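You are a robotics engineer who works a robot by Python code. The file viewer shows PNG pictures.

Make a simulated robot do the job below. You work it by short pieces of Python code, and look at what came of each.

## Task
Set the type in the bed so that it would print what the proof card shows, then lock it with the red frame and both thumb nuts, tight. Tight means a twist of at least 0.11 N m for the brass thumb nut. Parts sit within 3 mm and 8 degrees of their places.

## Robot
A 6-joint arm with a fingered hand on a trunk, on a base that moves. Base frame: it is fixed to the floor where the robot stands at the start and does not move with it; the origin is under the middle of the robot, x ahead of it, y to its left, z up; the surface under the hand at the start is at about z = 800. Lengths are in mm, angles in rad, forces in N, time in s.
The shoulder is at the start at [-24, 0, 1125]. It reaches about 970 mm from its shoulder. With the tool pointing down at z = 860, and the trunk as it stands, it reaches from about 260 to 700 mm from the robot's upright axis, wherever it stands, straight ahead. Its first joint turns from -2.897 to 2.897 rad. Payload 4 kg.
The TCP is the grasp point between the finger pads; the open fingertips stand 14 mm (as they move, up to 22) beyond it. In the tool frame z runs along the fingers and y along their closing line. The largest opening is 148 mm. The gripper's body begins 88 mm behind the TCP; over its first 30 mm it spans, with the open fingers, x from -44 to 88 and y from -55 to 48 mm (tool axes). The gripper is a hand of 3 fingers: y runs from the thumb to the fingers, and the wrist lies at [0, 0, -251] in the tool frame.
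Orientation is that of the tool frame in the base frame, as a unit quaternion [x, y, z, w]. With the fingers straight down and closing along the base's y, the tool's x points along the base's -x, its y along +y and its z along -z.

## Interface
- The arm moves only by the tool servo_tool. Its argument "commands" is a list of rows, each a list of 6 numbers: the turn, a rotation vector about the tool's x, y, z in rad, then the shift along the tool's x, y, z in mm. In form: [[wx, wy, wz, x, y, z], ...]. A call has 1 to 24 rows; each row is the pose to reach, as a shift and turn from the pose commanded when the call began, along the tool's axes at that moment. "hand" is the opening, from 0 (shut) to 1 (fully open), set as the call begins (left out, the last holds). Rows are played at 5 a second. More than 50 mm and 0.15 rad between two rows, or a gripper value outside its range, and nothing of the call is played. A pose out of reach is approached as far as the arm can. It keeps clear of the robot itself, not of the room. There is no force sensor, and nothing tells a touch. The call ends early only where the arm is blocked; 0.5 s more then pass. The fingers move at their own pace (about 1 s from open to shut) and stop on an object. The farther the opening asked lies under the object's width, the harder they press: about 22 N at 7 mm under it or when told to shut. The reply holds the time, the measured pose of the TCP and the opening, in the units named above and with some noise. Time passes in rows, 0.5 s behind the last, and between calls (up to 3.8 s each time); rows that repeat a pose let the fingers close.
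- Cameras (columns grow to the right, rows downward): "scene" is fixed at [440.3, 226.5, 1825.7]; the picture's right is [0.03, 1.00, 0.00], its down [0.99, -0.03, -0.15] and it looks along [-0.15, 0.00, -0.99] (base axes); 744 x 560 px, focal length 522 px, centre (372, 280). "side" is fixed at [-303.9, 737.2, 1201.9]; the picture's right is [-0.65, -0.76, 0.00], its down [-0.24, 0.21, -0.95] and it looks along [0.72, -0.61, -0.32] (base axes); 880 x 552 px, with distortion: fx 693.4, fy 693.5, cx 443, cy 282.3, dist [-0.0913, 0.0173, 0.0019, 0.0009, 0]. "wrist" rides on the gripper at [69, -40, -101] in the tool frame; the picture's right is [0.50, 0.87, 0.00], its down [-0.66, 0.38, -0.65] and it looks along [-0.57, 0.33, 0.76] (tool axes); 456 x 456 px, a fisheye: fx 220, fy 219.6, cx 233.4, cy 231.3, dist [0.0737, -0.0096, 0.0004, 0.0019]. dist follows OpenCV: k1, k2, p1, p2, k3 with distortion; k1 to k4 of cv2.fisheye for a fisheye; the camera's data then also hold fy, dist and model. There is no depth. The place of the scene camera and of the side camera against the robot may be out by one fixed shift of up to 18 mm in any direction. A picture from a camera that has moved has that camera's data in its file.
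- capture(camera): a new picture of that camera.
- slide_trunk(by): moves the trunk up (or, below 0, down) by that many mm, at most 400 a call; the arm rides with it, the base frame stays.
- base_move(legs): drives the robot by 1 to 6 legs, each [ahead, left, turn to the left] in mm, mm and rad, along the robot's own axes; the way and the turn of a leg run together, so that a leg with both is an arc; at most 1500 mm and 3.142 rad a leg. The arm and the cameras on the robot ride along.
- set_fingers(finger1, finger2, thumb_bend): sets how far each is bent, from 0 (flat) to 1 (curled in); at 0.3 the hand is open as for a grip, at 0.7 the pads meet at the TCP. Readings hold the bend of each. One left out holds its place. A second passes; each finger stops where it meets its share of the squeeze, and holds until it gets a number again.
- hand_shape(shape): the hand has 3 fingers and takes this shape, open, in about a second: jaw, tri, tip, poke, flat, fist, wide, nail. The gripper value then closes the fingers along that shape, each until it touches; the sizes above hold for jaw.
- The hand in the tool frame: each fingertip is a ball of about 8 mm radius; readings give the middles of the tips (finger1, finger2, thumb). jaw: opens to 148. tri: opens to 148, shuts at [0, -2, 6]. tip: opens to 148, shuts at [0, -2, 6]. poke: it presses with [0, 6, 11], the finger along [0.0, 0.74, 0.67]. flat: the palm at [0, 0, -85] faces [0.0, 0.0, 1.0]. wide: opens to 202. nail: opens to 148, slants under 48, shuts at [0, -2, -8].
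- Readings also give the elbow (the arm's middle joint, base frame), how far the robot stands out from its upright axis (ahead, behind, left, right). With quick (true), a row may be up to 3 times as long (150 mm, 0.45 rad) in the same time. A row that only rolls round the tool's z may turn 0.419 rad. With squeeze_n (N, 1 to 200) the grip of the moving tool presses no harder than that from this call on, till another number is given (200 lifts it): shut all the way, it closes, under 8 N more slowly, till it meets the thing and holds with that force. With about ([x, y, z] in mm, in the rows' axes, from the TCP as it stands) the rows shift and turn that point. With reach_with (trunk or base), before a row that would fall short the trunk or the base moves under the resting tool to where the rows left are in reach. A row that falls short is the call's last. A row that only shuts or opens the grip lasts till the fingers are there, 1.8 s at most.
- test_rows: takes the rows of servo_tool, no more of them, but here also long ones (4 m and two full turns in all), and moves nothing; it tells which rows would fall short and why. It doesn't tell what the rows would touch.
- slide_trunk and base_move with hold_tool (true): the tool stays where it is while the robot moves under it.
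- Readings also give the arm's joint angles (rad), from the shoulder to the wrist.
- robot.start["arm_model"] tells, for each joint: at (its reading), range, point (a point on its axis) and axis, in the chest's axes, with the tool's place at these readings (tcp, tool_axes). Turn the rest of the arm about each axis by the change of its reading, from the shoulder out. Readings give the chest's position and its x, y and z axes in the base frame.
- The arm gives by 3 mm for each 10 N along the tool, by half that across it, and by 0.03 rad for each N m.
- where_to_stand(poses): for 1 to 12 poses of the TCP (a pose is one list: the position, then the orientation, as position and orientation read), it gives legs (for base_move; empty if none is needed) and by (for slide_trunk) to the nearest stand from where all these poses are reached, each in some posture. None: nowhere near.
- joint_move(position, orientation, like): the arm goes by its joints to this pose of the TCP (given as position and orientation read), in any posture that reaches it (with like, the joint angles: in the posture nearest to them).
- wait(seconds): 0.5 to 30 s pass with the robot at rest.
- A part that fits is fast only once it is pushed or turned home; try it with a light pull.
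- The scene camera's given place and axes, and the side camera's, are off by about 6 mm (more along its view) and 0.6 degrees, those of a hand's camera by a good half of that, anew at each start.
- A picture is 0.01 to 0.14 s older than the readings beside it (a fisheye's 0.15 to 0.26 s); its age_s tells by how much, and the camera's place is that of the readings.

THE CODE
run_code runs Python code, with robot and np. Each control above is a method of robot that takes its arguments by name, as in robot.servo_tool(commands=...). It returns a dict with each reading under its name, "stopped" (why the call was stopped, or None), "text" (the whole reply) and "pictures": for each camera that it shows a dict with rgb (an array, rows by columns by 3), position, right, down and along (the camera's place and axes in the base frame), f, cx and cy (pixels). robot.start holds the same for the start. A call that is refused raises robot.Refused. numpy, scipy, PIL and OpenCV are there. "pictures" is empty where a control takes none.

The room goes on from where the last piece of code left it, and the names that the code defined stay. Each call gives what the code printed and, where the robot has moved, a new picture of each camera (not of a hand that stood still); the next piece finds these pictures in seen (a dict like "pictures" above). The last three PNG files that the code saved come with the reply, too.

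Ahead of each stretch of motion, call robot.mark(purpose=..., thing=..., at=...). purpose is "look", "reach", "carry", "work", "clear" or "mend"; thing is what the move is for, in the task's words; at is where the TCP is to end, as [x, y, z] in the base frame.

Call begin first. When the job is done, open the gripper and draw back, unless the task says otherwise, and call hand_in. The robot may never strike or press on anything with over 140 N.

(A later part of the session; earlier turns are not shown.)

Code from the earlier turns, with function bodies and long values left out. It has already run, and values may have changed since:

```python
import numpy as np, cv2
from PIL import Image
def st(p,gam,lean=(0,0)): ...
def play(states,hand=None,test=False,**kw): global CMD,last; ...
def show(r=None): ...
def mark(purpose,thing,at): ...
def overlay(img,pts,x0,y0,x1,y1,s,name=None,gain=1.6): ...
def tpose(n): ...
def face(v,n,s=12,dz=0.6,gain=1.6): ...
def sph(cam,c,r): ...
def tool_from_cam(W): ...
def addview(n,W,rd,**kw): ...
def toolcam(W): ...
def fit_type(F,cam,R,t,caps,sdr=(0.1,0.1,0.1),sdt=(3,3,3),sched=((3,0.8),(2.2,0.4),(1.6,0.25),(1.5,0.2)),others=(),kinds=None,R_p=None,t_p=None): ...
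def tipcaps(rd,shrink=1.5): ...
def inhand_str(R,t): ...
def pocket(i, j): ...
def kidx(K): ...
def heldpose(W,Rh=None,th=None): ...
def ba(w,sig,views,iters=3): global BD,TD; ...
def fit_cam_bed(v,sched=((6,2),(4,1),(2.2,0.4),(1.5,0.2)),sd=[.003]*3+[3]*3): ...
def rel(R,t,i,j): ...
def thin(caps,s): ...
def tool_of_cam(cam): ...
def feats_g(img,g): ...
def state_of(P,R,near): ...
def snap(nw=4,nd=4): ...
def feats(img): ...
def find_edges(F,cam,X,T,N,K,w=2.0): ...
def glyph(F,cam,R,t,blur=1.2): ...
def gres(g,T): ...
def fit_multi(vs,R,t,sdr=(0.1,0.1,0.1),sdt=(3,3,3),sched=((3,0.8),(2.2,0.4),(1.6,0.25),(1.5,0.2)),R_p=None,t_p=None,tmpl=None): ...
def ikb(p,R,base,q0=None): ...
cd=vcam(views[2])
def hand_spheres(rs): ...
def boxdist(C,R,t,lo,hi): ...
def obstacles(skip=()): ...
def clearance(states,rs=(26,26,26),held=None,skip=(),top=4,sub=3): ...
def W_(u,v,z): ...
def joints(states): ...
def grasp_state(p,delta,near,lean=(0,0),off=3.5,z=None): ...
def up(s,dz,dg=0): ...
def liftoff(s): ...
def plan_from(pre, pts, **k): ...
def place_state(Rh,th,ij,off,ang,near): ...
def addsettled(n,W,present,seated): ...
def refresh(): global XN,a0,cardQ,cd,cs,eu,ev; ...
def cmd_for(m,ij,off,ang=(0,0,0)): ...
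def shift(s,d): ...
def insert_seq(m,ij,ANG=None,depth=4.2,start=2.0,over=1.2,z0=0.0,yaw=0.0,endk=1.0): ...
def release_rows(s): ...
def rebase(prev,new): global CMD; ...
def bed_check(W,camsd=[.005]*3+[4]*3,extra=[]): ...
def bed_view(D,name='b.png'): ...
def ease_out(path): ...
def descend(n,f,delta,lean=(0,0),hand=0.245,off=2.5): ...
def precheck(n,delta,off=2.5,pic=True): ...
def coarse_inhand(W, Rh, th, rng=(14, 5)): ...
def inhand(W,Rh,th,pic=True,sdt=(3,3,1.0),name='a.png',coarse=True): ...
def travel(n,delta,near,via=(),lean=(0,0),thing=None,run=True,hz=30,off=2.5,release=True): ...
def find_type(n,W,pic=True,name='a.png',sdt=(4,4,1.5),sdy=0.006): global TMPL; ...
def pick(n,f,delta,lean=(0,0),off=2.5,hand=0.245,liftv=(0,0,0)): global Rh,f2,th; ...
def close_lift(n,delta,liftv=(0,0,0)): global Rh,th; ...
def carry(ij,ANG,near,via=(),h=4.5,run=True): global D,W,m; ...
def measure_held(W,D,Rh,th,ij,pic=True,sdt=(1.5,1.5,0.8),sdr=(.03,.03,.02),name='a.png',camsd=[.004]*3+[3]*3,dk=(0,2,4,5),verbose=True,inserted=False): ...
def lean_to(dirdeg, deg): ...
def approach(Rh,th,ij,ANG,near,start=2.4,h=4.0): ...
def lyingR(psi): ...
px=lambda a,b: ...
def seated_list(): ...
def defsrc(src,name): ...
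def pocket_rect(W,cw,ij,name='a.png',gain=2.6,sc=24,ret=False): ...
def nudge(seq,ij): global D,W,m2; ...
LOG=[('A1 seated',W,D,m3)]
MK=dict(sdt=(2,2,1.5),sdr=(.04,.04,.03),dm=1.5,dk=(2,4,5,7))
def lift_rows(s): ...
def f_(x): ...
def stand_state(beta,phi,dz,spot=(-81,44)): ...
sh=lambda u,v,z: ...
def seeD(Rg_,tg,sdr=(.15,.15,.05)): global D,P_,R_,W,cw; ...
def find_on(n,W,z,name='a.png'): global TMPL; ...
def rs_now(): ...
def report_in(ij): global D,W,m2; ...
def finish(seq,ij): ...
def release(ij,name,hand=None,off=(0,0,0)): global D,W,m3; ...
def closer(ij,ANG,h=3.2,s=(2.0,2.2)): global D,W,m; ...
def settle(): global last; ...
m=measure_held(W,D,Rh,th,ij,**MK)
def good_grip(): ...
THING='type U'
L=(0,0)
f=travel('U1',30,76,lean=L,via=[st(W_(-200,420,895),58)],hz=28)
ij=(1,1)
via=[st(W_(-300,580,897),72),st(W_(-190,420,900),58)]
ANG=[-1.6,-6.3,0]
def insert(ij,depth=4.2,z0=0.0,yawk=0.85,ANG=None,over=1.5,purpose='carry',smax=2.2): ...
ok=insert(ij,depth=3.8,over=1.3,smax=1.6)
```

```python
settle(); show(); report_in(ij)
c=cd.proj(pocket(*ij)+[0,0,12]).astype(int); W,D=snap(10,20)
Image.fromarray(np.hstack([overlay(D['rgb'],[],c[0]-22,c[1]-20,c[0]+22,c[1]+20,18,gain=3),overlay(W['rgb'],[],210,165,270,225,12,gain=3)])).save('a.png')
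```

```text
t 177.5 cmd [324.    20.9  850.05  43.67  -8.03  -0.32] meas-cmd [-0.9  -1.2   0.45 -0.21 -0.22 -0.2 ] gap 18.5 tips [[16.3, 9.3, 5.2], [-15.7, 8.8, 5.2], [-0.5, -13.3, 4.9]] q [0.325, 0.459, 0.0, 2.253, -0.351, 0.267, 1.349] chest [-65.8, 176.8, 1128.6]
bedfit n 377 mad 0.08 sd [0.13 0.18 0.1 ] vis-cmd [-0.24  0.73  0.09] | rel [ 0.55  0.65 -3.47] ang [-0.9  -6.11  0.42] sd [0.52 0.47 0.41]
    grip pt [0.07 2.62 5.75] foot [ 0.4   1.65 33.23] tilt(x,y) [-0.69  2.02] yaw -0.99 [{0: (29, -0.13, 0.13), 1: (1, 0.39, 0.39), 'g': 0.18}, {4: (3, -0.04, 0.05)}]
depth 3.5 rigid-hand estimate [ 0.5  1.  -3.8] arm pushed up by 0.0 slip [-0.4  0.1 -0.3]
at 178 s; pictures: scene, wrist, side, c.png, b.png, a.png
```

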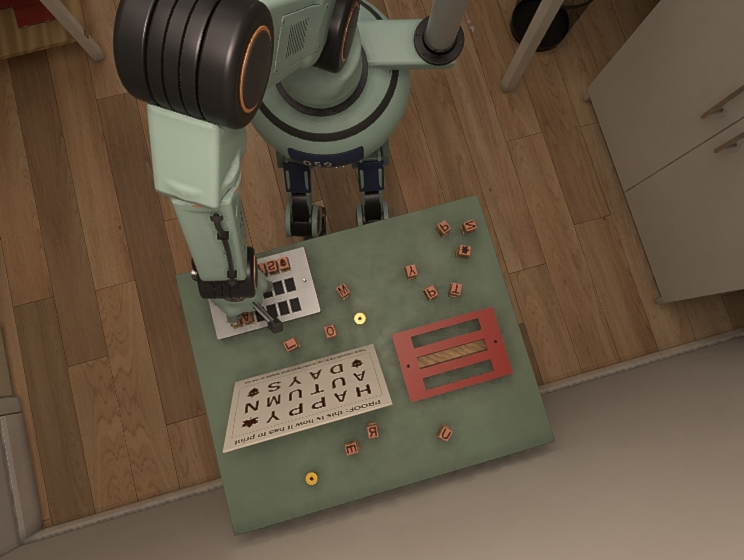

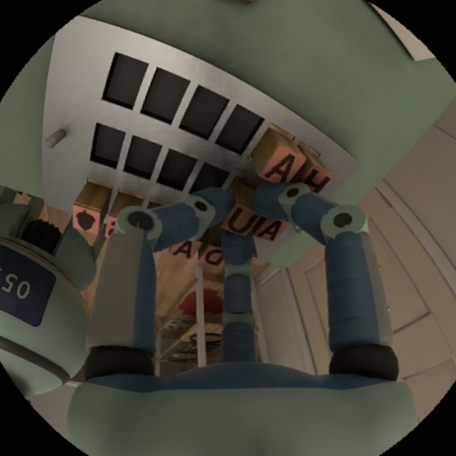

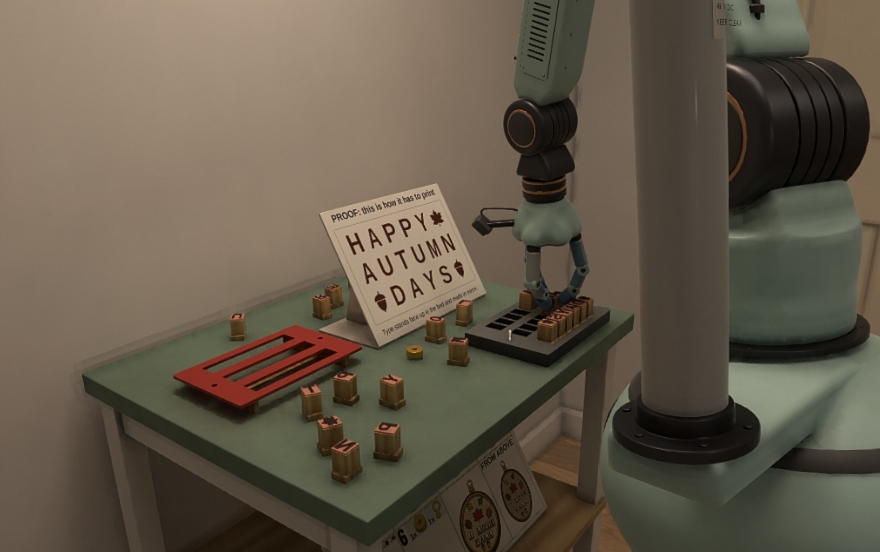

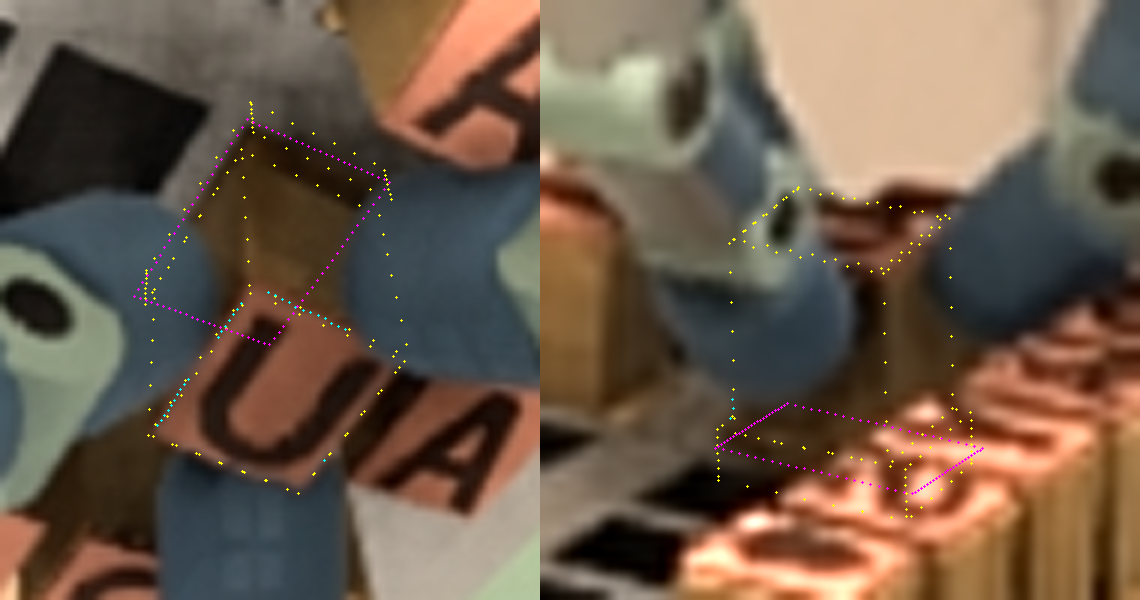

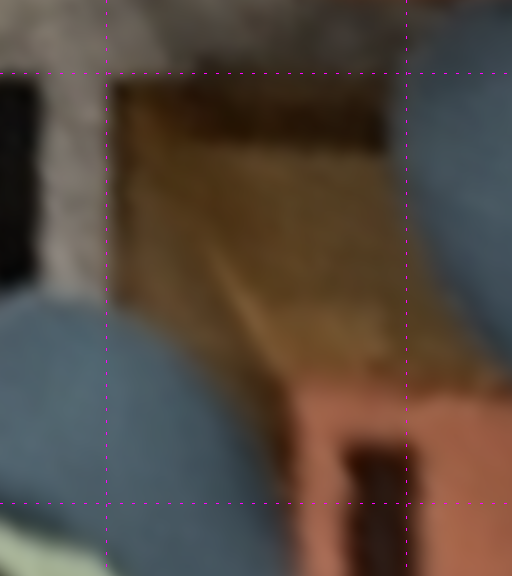

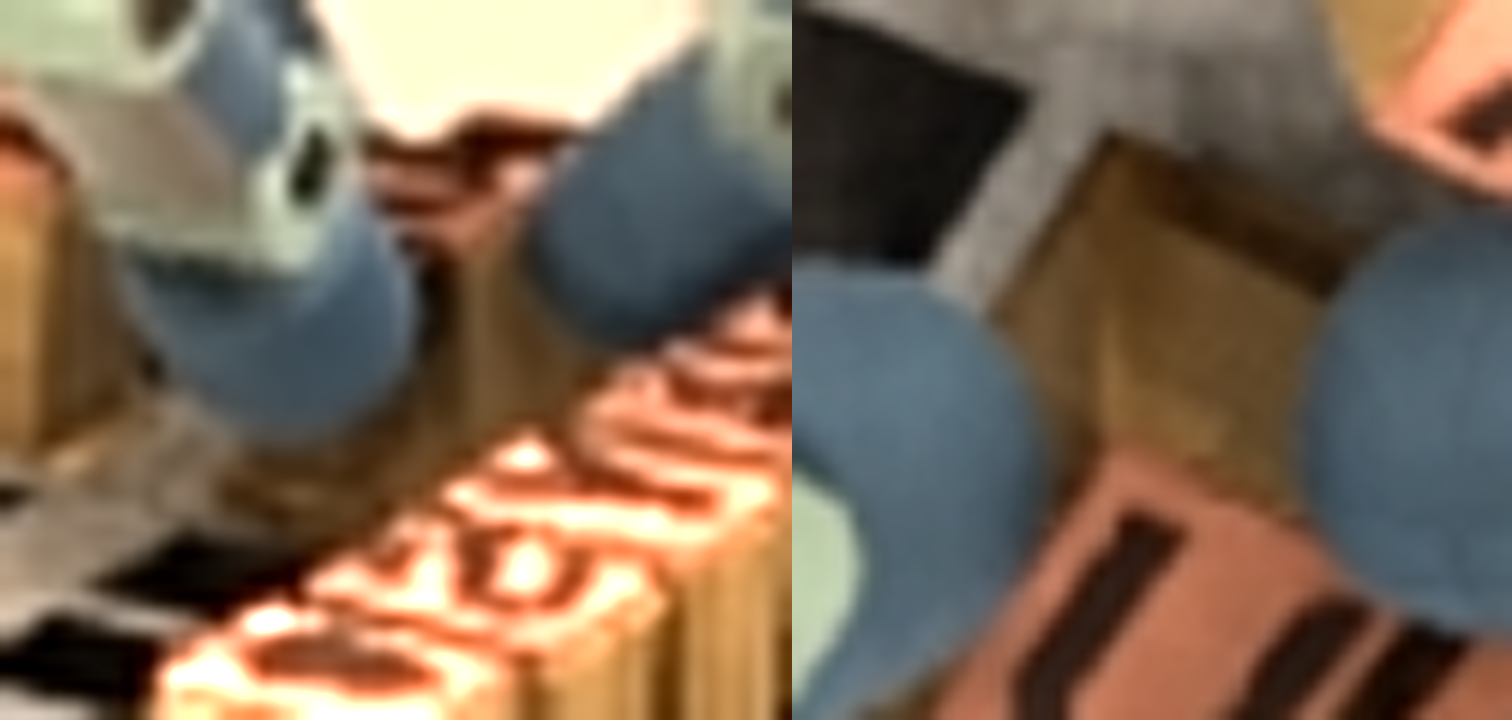

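```python
def finish(seq,ij):
    play([cmd_for(m,ij,o,a) for o,a in seq]); settle(); show(); return report_in(ij)
release(ij,'U',hand=0.215,off=(0.8,-0.7,1.5))
```

```text
t 178.2 cmd [323.51  19.95 851.55  43.67  -8.03  -0.32] meas-cmd [ 1.19 -1.65  0.65 -0.08 -0.22 -0.2 ] gap 26.6 tips [[19.2, 10.6, 6.0], [-20.4, 10.2, 5.6], [-0.1, -18.1, 4.8]] q [0.328, 0.456, 0.0, 2.253, -0.346, 0.267, 1.34] chest [-65.5, 176.8, 1128.6]
bedfit n 380 mad 0.06 sd [0.13 0.19 0.11] vis-cmd [-0.04  0.76 -0.07] | rel [ 0.26 -0.2  -8.35] ang [ 0.28  0.25 -0.29] sd [0.73 0.76 0.69]
    grip pt [-0.67  3.68 12.06] foot [ 0.13 -0.35 39.25] tilt(x,y) [-1.67  8.41] yaw -0.15 [{0: (40, -0.47, 0.47), 1: (3, 0.32, 0.32), 'g': 0.24}, {4: (2, -1.35, 1.35)}]
seated [ 0.26 -0.2  -8.35] finger gap across [23.6, 18.8, 18.6]
at 179 s; pictures: scene, wrist, side, c.png
```

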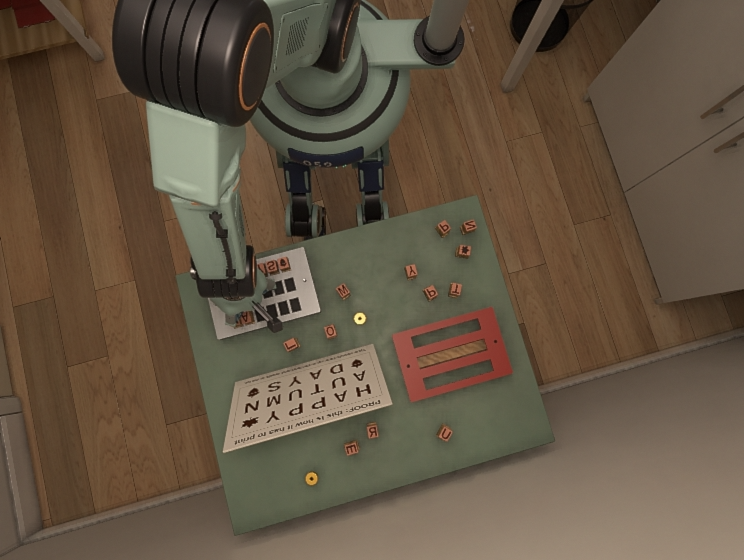

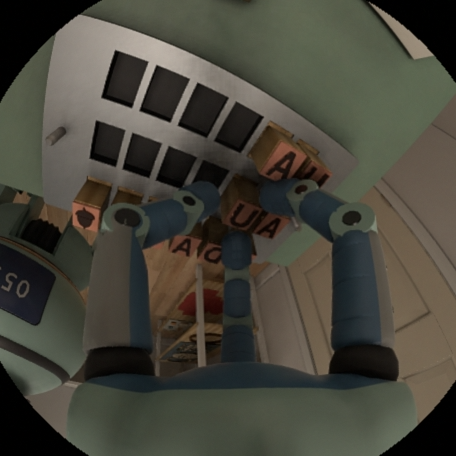

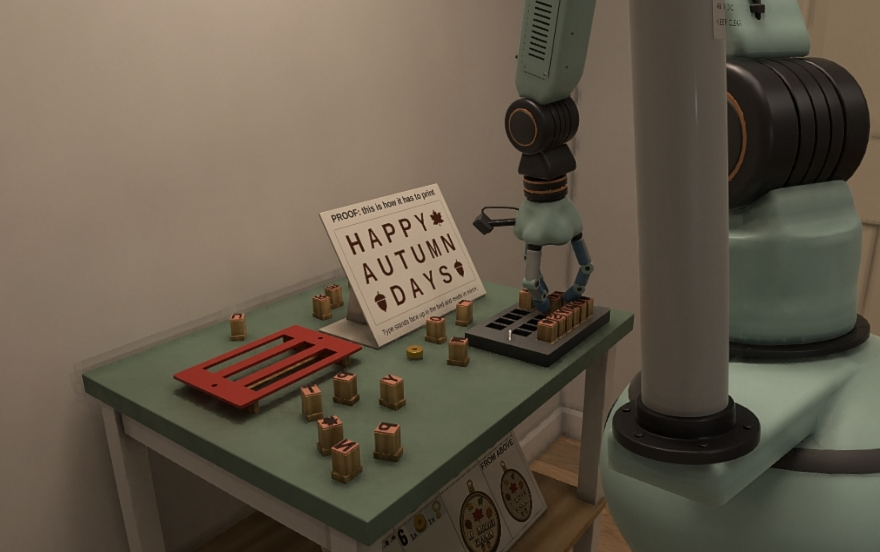

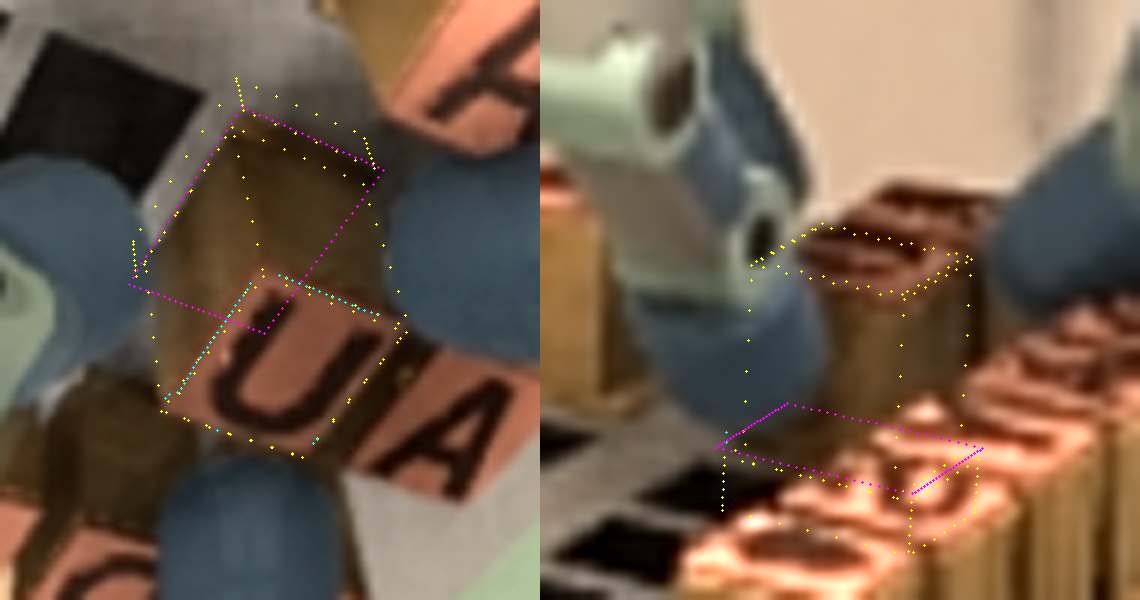

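```python
THING='type T'; L=(0,0)
travel('T',30,16,lean=L,via=[st(W_(-150,365,895),32)],run=False,hz=28)
travel('T',150,136,lean=L,via=[st(W_(-150,365,895),90)],run=False,hz=28)
```

```text
T gamma 16 16 [('(0, 1)', (18.6, 0.0, 0)), ('(0, 0)', (19.0, 0.0, 0)), ('T', (19.2, 14.0, 19)), ('(2, 1)', (19.6, 0.0, 19))] j4 2.08..2.33 j5 -0.31..0.04 j6 0.30..0.49 j7 0.94..2.57 err 0.0 | grasp [('P1', (11.8, 1.0, 2)), ('frame', (25.4, 1.0, 3)), ('leaf', (26.5, 1.0, 24))]
T gamma 136 17 [('(0, 1)', (18.6, 0.0, 0)), ('(0, 0)', (19.0, 0.0, 0)), ('T', (19.2, 15.0, 38)), ('(2, 1)', (19.6, 0.0, 19))] j4 2.08..2.33 j5 -0.31..0.04 j6 0.30..0.49 j7 0.47..1.30 err 0.0 | grasp [('P1', (11.8, 1.0, 21)), ('frame', (25.4, 1.0, 22)), ('leaf', (26.5, 1.0, 43))]
at 179 s; pictures: none, as the robot has not moved
```

```python
f=travel('T',30,16,lean=L,via=[st(W_(-150,365,895),32)],hz=28)
```

```text
T gamma 16 16 [('(0, 1)', (18.6, 0.0, 0)), ('(0, 0)', (19.0, 0.0, 0)), ('T', (19.2, 14.0, 19)), ('(2, 1)', (19.6, 0.0, 19))] j4 2.08..2.33 j5 -0.31..0.04 j6 0.30..0.49 j7 0.94..2.57 err 0.0 | grasp [('P1', (11.8, 1.0, 2)), ('frame', (25.4, 1.0, 3)), ('leaf', (26.5, 1.0, 24))]
t 182.1 cmd [319.63 421.51 864.92  16.17   0.     0.  ] meas-cmd [-0.43 -1.81 -0.02 -0.18  0.11 -0.01] gap 31.4 tips [[21.5, 12.7, 6.2], [-20.6, 11.7, 5.7], [-0.6, -23.8, 6.6]] q [-0.604, 0.499, 0.0, 2.08, -0.173, 0.456, 2.567] chest [-65.6, 176.8, 1128.6]
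T found vs map [ 1.15 -0.28 -0.08] 0.09 {0: (41, -0.05, 0.17), 1: (43, 0.05, 0.13), 2: (52, 0.05, 0.25), 4: (60, 0.02, 0.16), 5: (10, -0.14, 0.14)} | vis tool-cmd [ 0.82 -0.09  1.42]
at 182 s; pictures: scene, wrist, side, a.png, b.png
```

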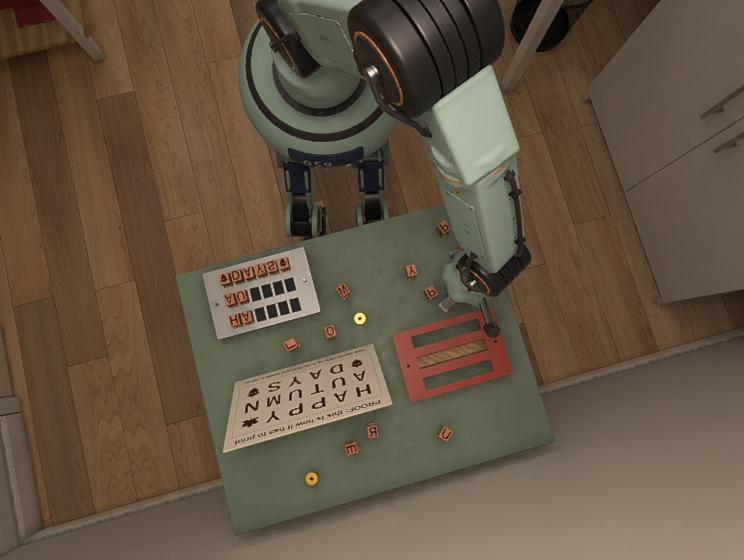

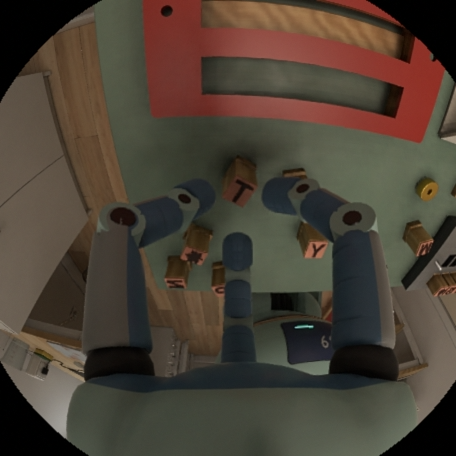

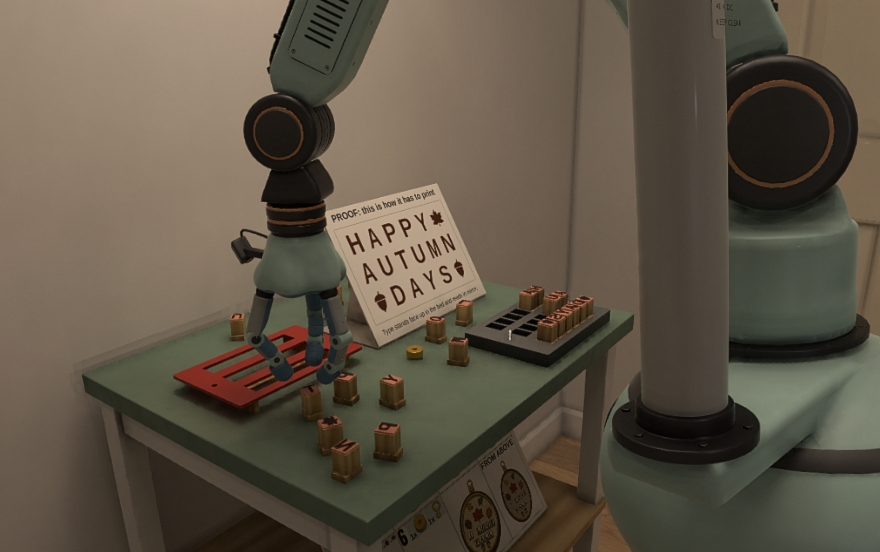

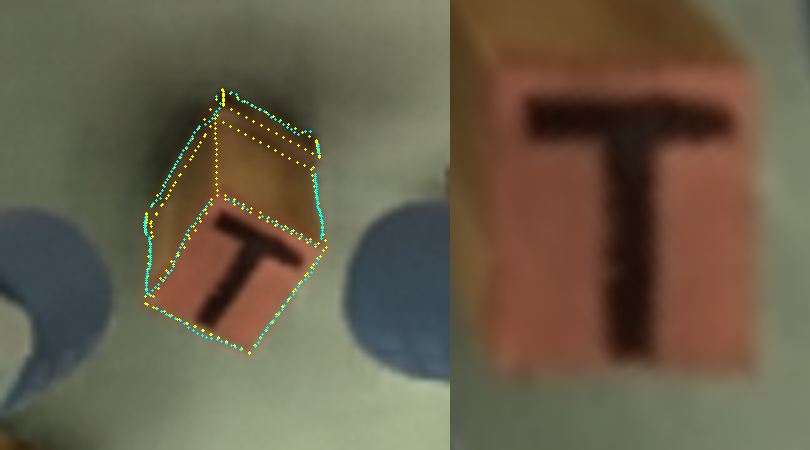

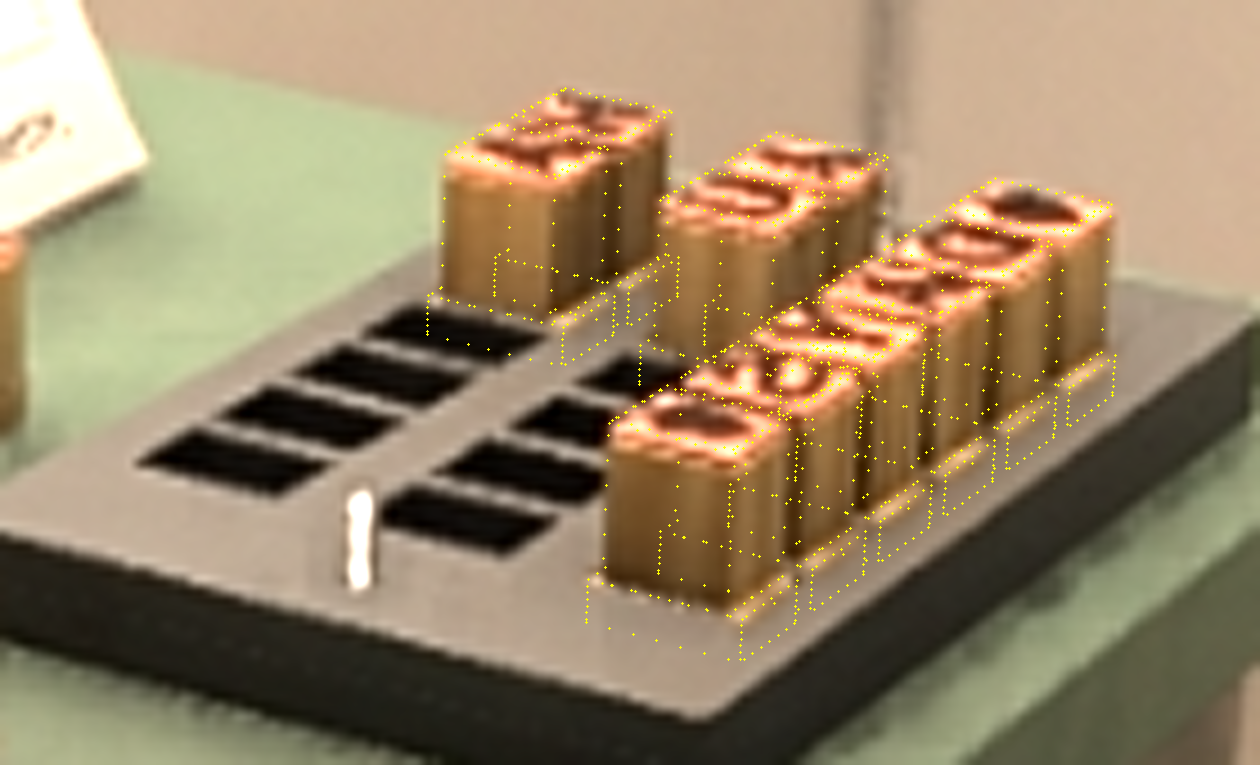

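```python
FRAMEPICS=[f['W']]
if pick('T',f,30,lean=L) and good_grip():
    ij=(1,2); ANG=[-2.2,-6.3,0]; carry(ij,ANG,44,via=[st(W_(-220,385,897),25)])
```

```text
descend clearance [('P1', (11.9, 4.0, 2)), ('table', (21.0, 4.0, 0)), ('frame', (24.5, 4.0, 4))]
T found vs map [ 1.57 -0.01 -0.51] -0.02 {0: (36, -0.04, 0.1), 1: (43, 0.27, 0.27), 2: (52, 0.11, 0.14), 4: (60, 0.04, 0.07), 5: (10, -0.19, 0.19)} | vis tool-cmd [ 1.59 -0.35  0.4 ]
grip pt [-0.45  2.06  8.38] foot [-0.55  2.1  35.88] tilt(x,y) [ 0.2  -0.08] yaw -0.04 | miss [-0.35  0.52  0.52  0.04]
t 185.5 cmd [319.75 421.64 875.91  16.34   0.     0.  ] meas-cmd [ 0.25  0.16 -0.21 -0.23  0.11 -0.01] gap 22.4 tips [[15.5, 7.8, 4.7], [-16.1, 8.2, 5.0], [-0.3, -14.9, 3.6]] q [-0.607, 0.478, 0.0, 2.077, -0.164, 0.482, 2.562] chest [-65.6, 176.8, 1128.6]
offset 2.3 hand 0.063
coarse 0.93 (6, 0, array([-2.5, -0.5,  0. ]))
in hand grip pt [-0.44  0.02  6.97] foot [ 0.19 -0.82 34.45] tilt(x,y) [-1.3   1.75] yaw -1.88 {0: (10, -0.39, 0.39), 1: (33, -0.24, 0.27), 2: (45, 0.02, 0.08), 'g': 0.18} [0.2, 0.21, 0.21]
grip ok 2.2 [-0.5  0.1  4.1]
14 [('(1, 1)', (2.3, 13.0, 0)), ('(2, 2)', (7.4, 13.0, 20)), ('(0, 1)', (7.7, 13.0, 2)), ('(2, 1)', (8.6, 13.0, 20))] j4 2.12..2.32 j5 -0.37..-0.12 j6 0.33..0.47 j7 1.37..2.49 err 0.0 | inserted [('(0, 1)', (-0.5, 0.0, 3)), ('(1, 1)', (1.2, 0.0, 19)), ('(2, 2)', (2.6, 0.0, 22))] open [('(0, 1)', (-3.5, 0.0, 2)), ('(2, 2)', (-0.1, 0.0, 20))]
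t 188.8 cmd [317.39  40.22 859.91  42.12  -8.63   1.5 ] meas-cmd [ 1.11 -0.72  0.99 -0.27 -0.02 -0.33] gap 22.3 tips [[16.8, 8.7, 5.1], [-16.1, 8.7, 4.7], [-0.3, -14.9, 3.6]] q [0.272, 0.424, 0.0, 2.269, -0.374, 0.319, 1.447] chest [-65.6, 176.8, 1128.6]
bedfit n 403 mad 0.08 sd [0.18 0.19 0.12] vis-cmd [ 1.37 -0.09  0.57] | rel [ 1.6  -0.86  7.07] ang [-4.03 -6.87 -1.83] sd [0.1  0.12 0.15]
    grip pt [ 0.59 -0.06  5.26] foot [ 0.13 -0.71 32.75] tilt(x,y) [0.96 1.36] yaw -0.53 [{0: (12, 0.01, 0.08), 2: (1, -0.08, 0.08), 6: (3, -0.08, 0.08), 7: (37, 0.04, 0.11), 'g': 0.27}, {5: (3, 0.07, 0.07), 7: (4, 0.07, 0.1)}]
at 189 s; pictures: scene, wrist, side, b.png, a.png
```

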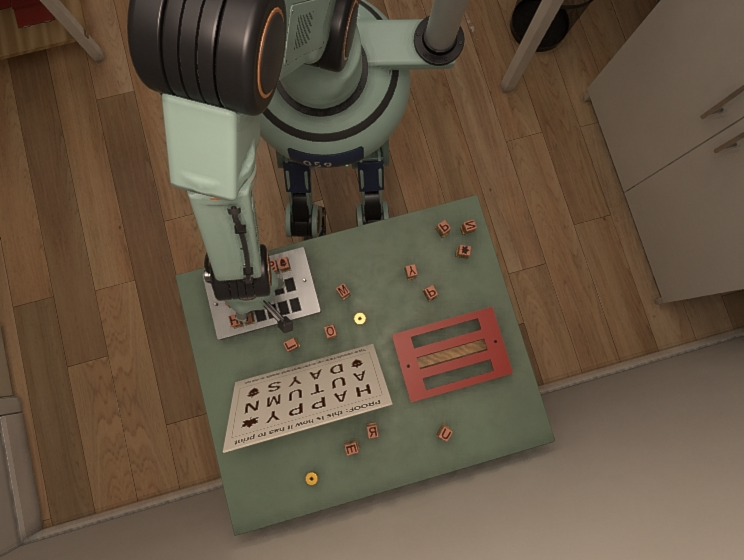

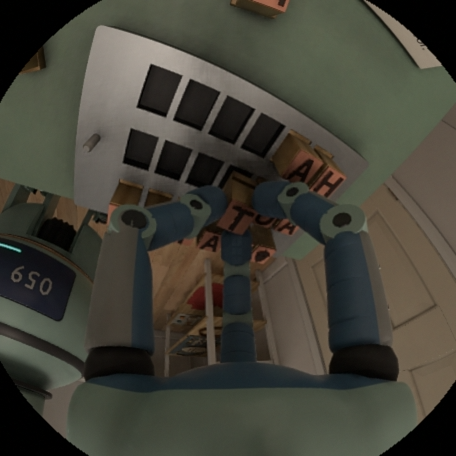

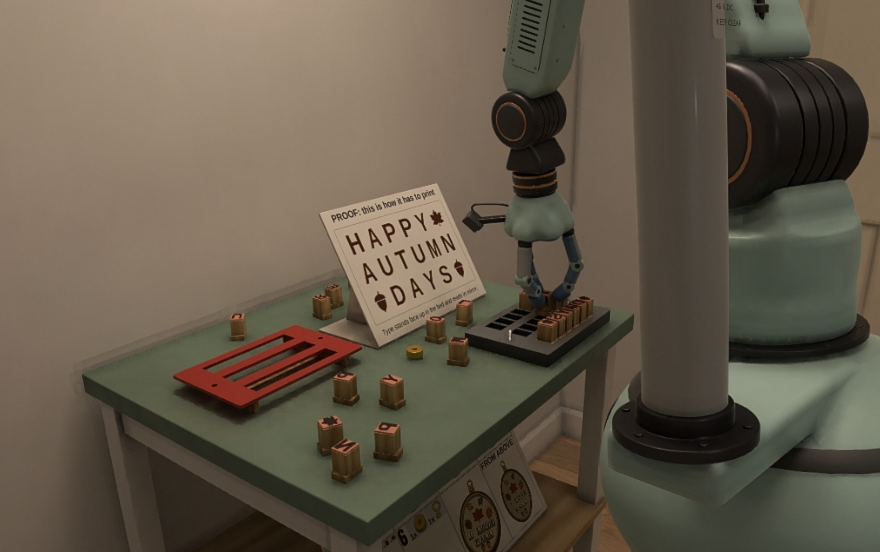

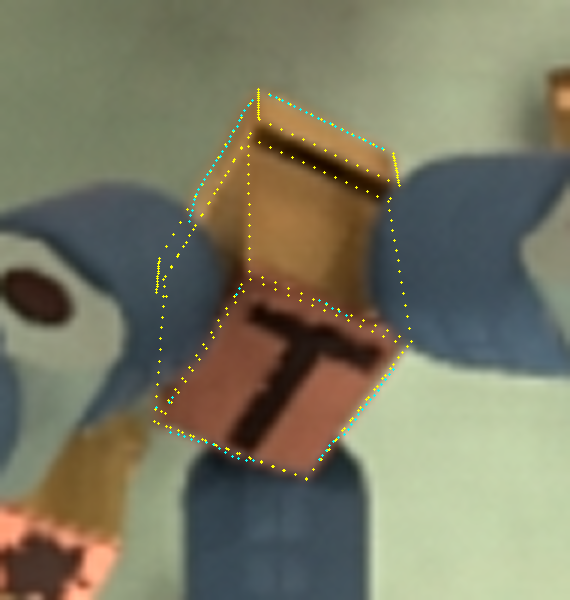

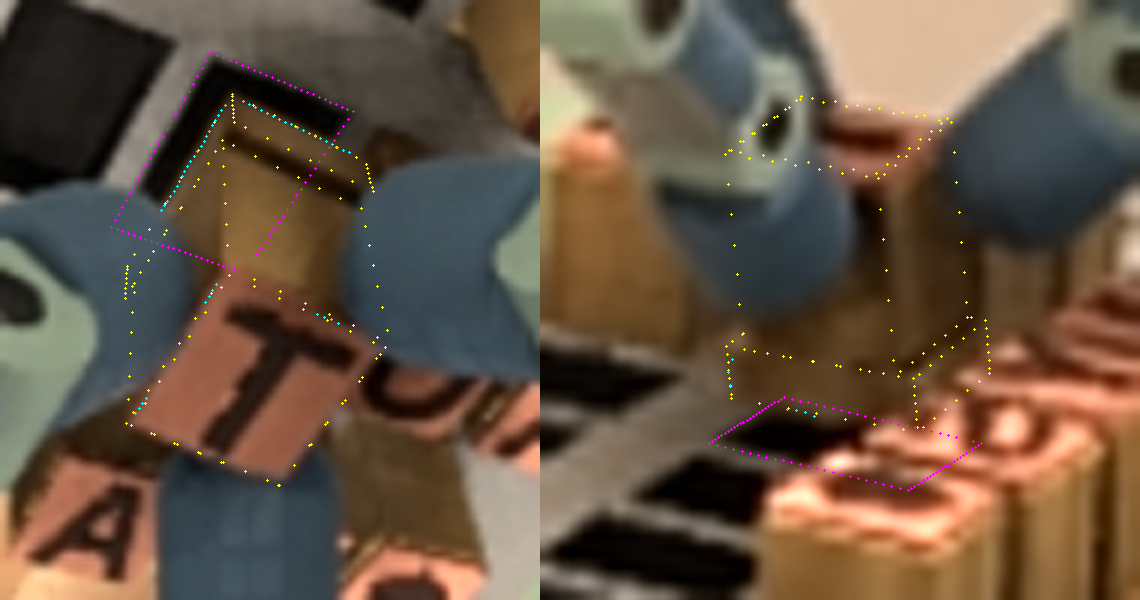

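```python
def closer(ij,ANG=None,h=3.6,s=(1.6,1.7)):
    global m,W,D
    A=np.r_[m['a'][:2],m['a'][2]*0.2] if ANG is None else np.array(ANG,float); d=np.array([np.sign(A[1]),-np.sign(A[0]),0]); o=-d*np.r_[s,0]+[0,0,h]
    c=cmd_for(m,ij,o,A); play([c]); settle(); show(); W,D=snap(6,10); m=measure_held(W,D,m['Rh'],m['th'],ij,**MK); LOG.append((ij,W,D,m))
closer(ij,h=4.0,s=(1.5,1.3))
```

```text
t 190.0 cmd [316.88  40.18 856.84  43.59  -8.64   1.38] meas-cmd [ 0.62 -0.68 -0.14 -0.11 -0.16 -0.23] gap 22.3 tips [[16.8, 8.7, 5.1], [-16.1, 8.7, 4.7], [-0.3, -14.9, 3.6]] q [0.269, 0.435, 0.0, 2.269, -0.386, 0.314, 1.436] chest [-65.6, 176.8, 1128.6]
bedfit n 389 mad 0.08 sd [0.17 0.19 0.12] vis-cmd [ 0.88  1.04 -0.36] | rel [ 0.04 -1.3   4.15] ang [-4.84 -7.68 -0.34] sd [0.1  0.11 0.17]
    grip pt [ 1.15 -0.57  4.13] foot [ 0.51 -0.8  31.63] tilt(x,y) [1.34 0.47] yaw -0.48 [{0: (17, 0.25, 0.27), 6: (1, 0.07, 0.07), 7: (40, 0.01, 0.09), 'g': 0.23}, {4: (3, 0.65, 0.65), 5: (3, 0.53, 0.53), 7: (4, 0.11, 0.15)}]
at 190 s; pictures: scene, wrist, side, a.png
```

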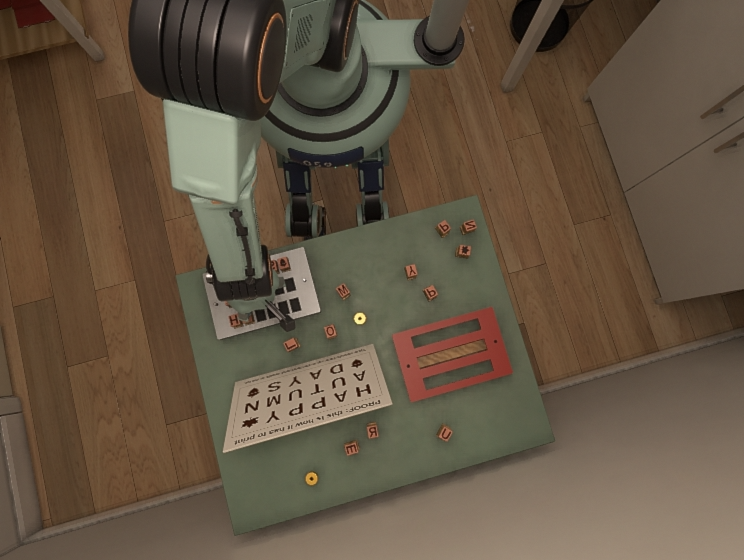

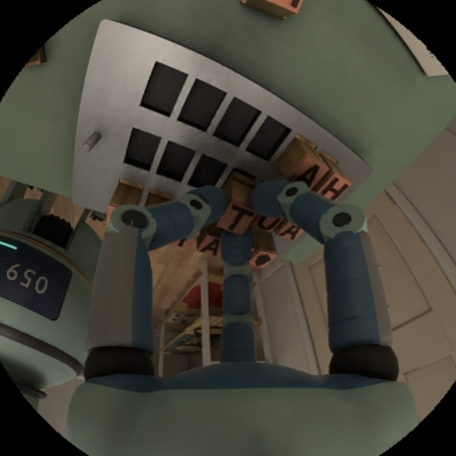

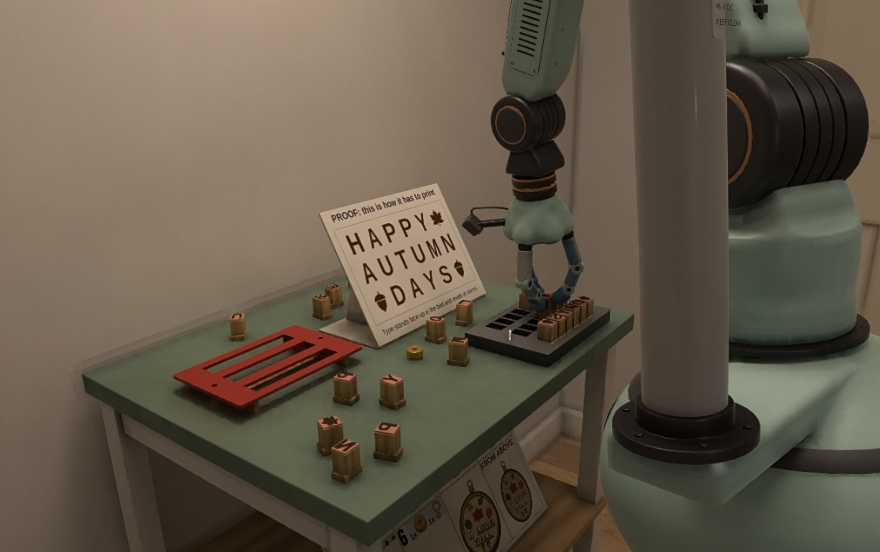

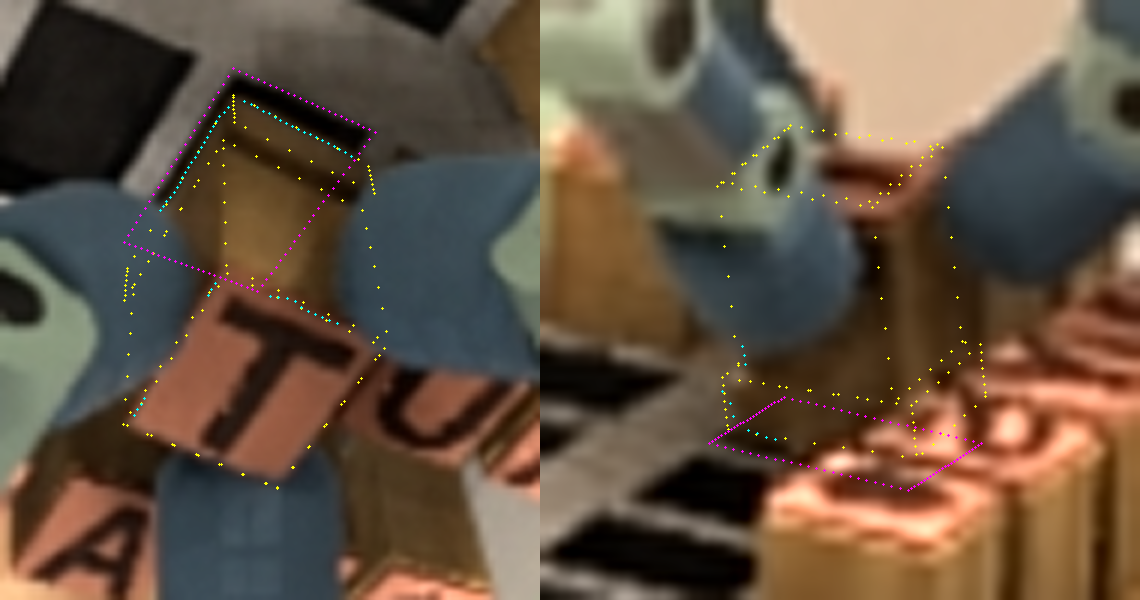

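```python
mp=LOG[-2][3]; m=measure_held(W,D,mp['Rh'],mp['th']+[0,0,0.1],ij,sdt=(1,1,0.3),sdr=(.02,.02,.02),dk=(4,5))
if 2<m['e'][2]<4.5:
    ok=insert(ij,depth=3.8,over=1.4)
    if ok: release(ij,'T',hand=0.215,off=(0.8,-0.9,1.2))
```

```text
Traceback (most recent call last):
  File "code130", line 1, in <module>
    mp=LOG[-2][3]; m=measure_held(W,D,mp['Rh'],mp['th']+[0,0,0.1],ij,sdt=(1,1,0.3),sdr=(.02,.02,.02),dk=(4,5))
       ~~~~~~~^^^
IndexError: tuple index out of range
at 190 s; pictures: none, as the robot has not moved
```

```python
MS=[x for x in LOG if len(x)==4 and isinstance(x[3],dict) and 'th' in x[3]]; mp=MS[-2][3]; print(mp['th'])
m=measure_held(W,D,mp['Rh'],mp['th']+[0,0,0.1],ij,sdt=(1,1,0.3),sdr=(.02,.02,.02),dk=(4,5))
if 2<m['e'][2]<4.5:
    ok=insert(ij,depth=3.8,over=1.4)
    if ok: release(ij,'T',hand=0.215,off=(0.8,-0.9,1.2))
```

```text
[ 0.13 -0.71 32.75]
bedfit n 388 mad 0.08 sd [0.17 0.19 0.12] vis-cmd [ 0.88  1.04 -0.37] | rel [ 0.54 -1.96  2.81] ang [-4.35 -7.22 -0.08] sd [0.11 0.13 0.25]
    grip pt [ 0.35 -0.05  5.56] foot [-0.06 -0.49 33.06] tilt(x,y) [0.84 0.93] yaw -0.73 [{0: (17, 0.09, 0.18), 7: (41, 0.02, 0.06), 'g': 0.21}, {4: (4, 0.16, 0.16), 5: (3, -0.06, 0.18)}]
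j4 2.27..2.27 j5 -0.40..-0.39 j6 0.30..0.31 j7 1.44..1.46 err 0.0
t 192.3 cmd [318.75  41.34 850.23  43.65  -8.64   1.38] meas-cmd [ 1.15 -1.84  0.27 -0.17 -0.16 -0.22] gap 22.4 tips [[15.5, 9.3, 4.9], [-16.1, 8.7, 4.7], [-0.3, -14.9, 3.6]] q [0.265, 0.454, 0.0, 2.264, -0.403, 0.302, 1.457] chest [-65.6, 176.8, 1128.6]
bedfit n 376 mad 0.08 sd [0.16 0.18 0.11] vis-cmd [ 0.62  0.49 -0.38] | rel [-1.03 -0.31 -4.33] ang [-3.79 -4.16 -1.12] sd [0.65 0.51 0.5 ]
    grip pt [0.04 0.02 5.95] foot [-0.15 -1.89 33.38] tilt(x,y) [0.4  3.97] yaw 0.21 [{0: (17, -0.17, 0.19), 1: (1, 0.28, 0.28), 'g': 0.19}, {4: (4, -0.01, 0.15)}]
depth 4.3 rigid-hand estimate [ 0.3 -0.2 -3.8] arm pushed up by -0.0 slip [-0.1 -1.4  0.3]
t 193.0 cmd [318.07  40.35 851.43  43.65  -8.64   1.38] meas-cmd [-0.37 -1.85  0.07 -0.17 -0.16 -0.22] gap 26.9 tips [[18.6, 10.5, 5.8], [-19.5, 10.8, 6.0], [-0.1, -19.2, 4.1]] q [0.269, 0.45, 0.0, 2.265, -0.401, 0.302, 1.452] chest [-65.6, 176.8, 1128.6]
bedfit n 372 mad 0.07 sd [0.16 0.18 0.12] vis-cmd [ 0.33  0.61 -0.54] | rel [ 0.46 -1.34 -4.94] ang [-2.06 -3.39 -1.35] sd [0.84 1.02 0.82]
    grip pt [-0.55  1.02  7.73] foot [ 0.06 -1.27 35.13] tilt(x,y) [-1.26  4.78] yaw 0.59 [{0: (39, -0.26, 0.26), 'g': 0.17}, {}]
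NOT SEATED [ 0.46 -1.34 -4.94] finger gap across [22.1, 19.8, 19.1]
at 193 s; pictures: scene, wrist, side, a.png, b.png, c.png
```

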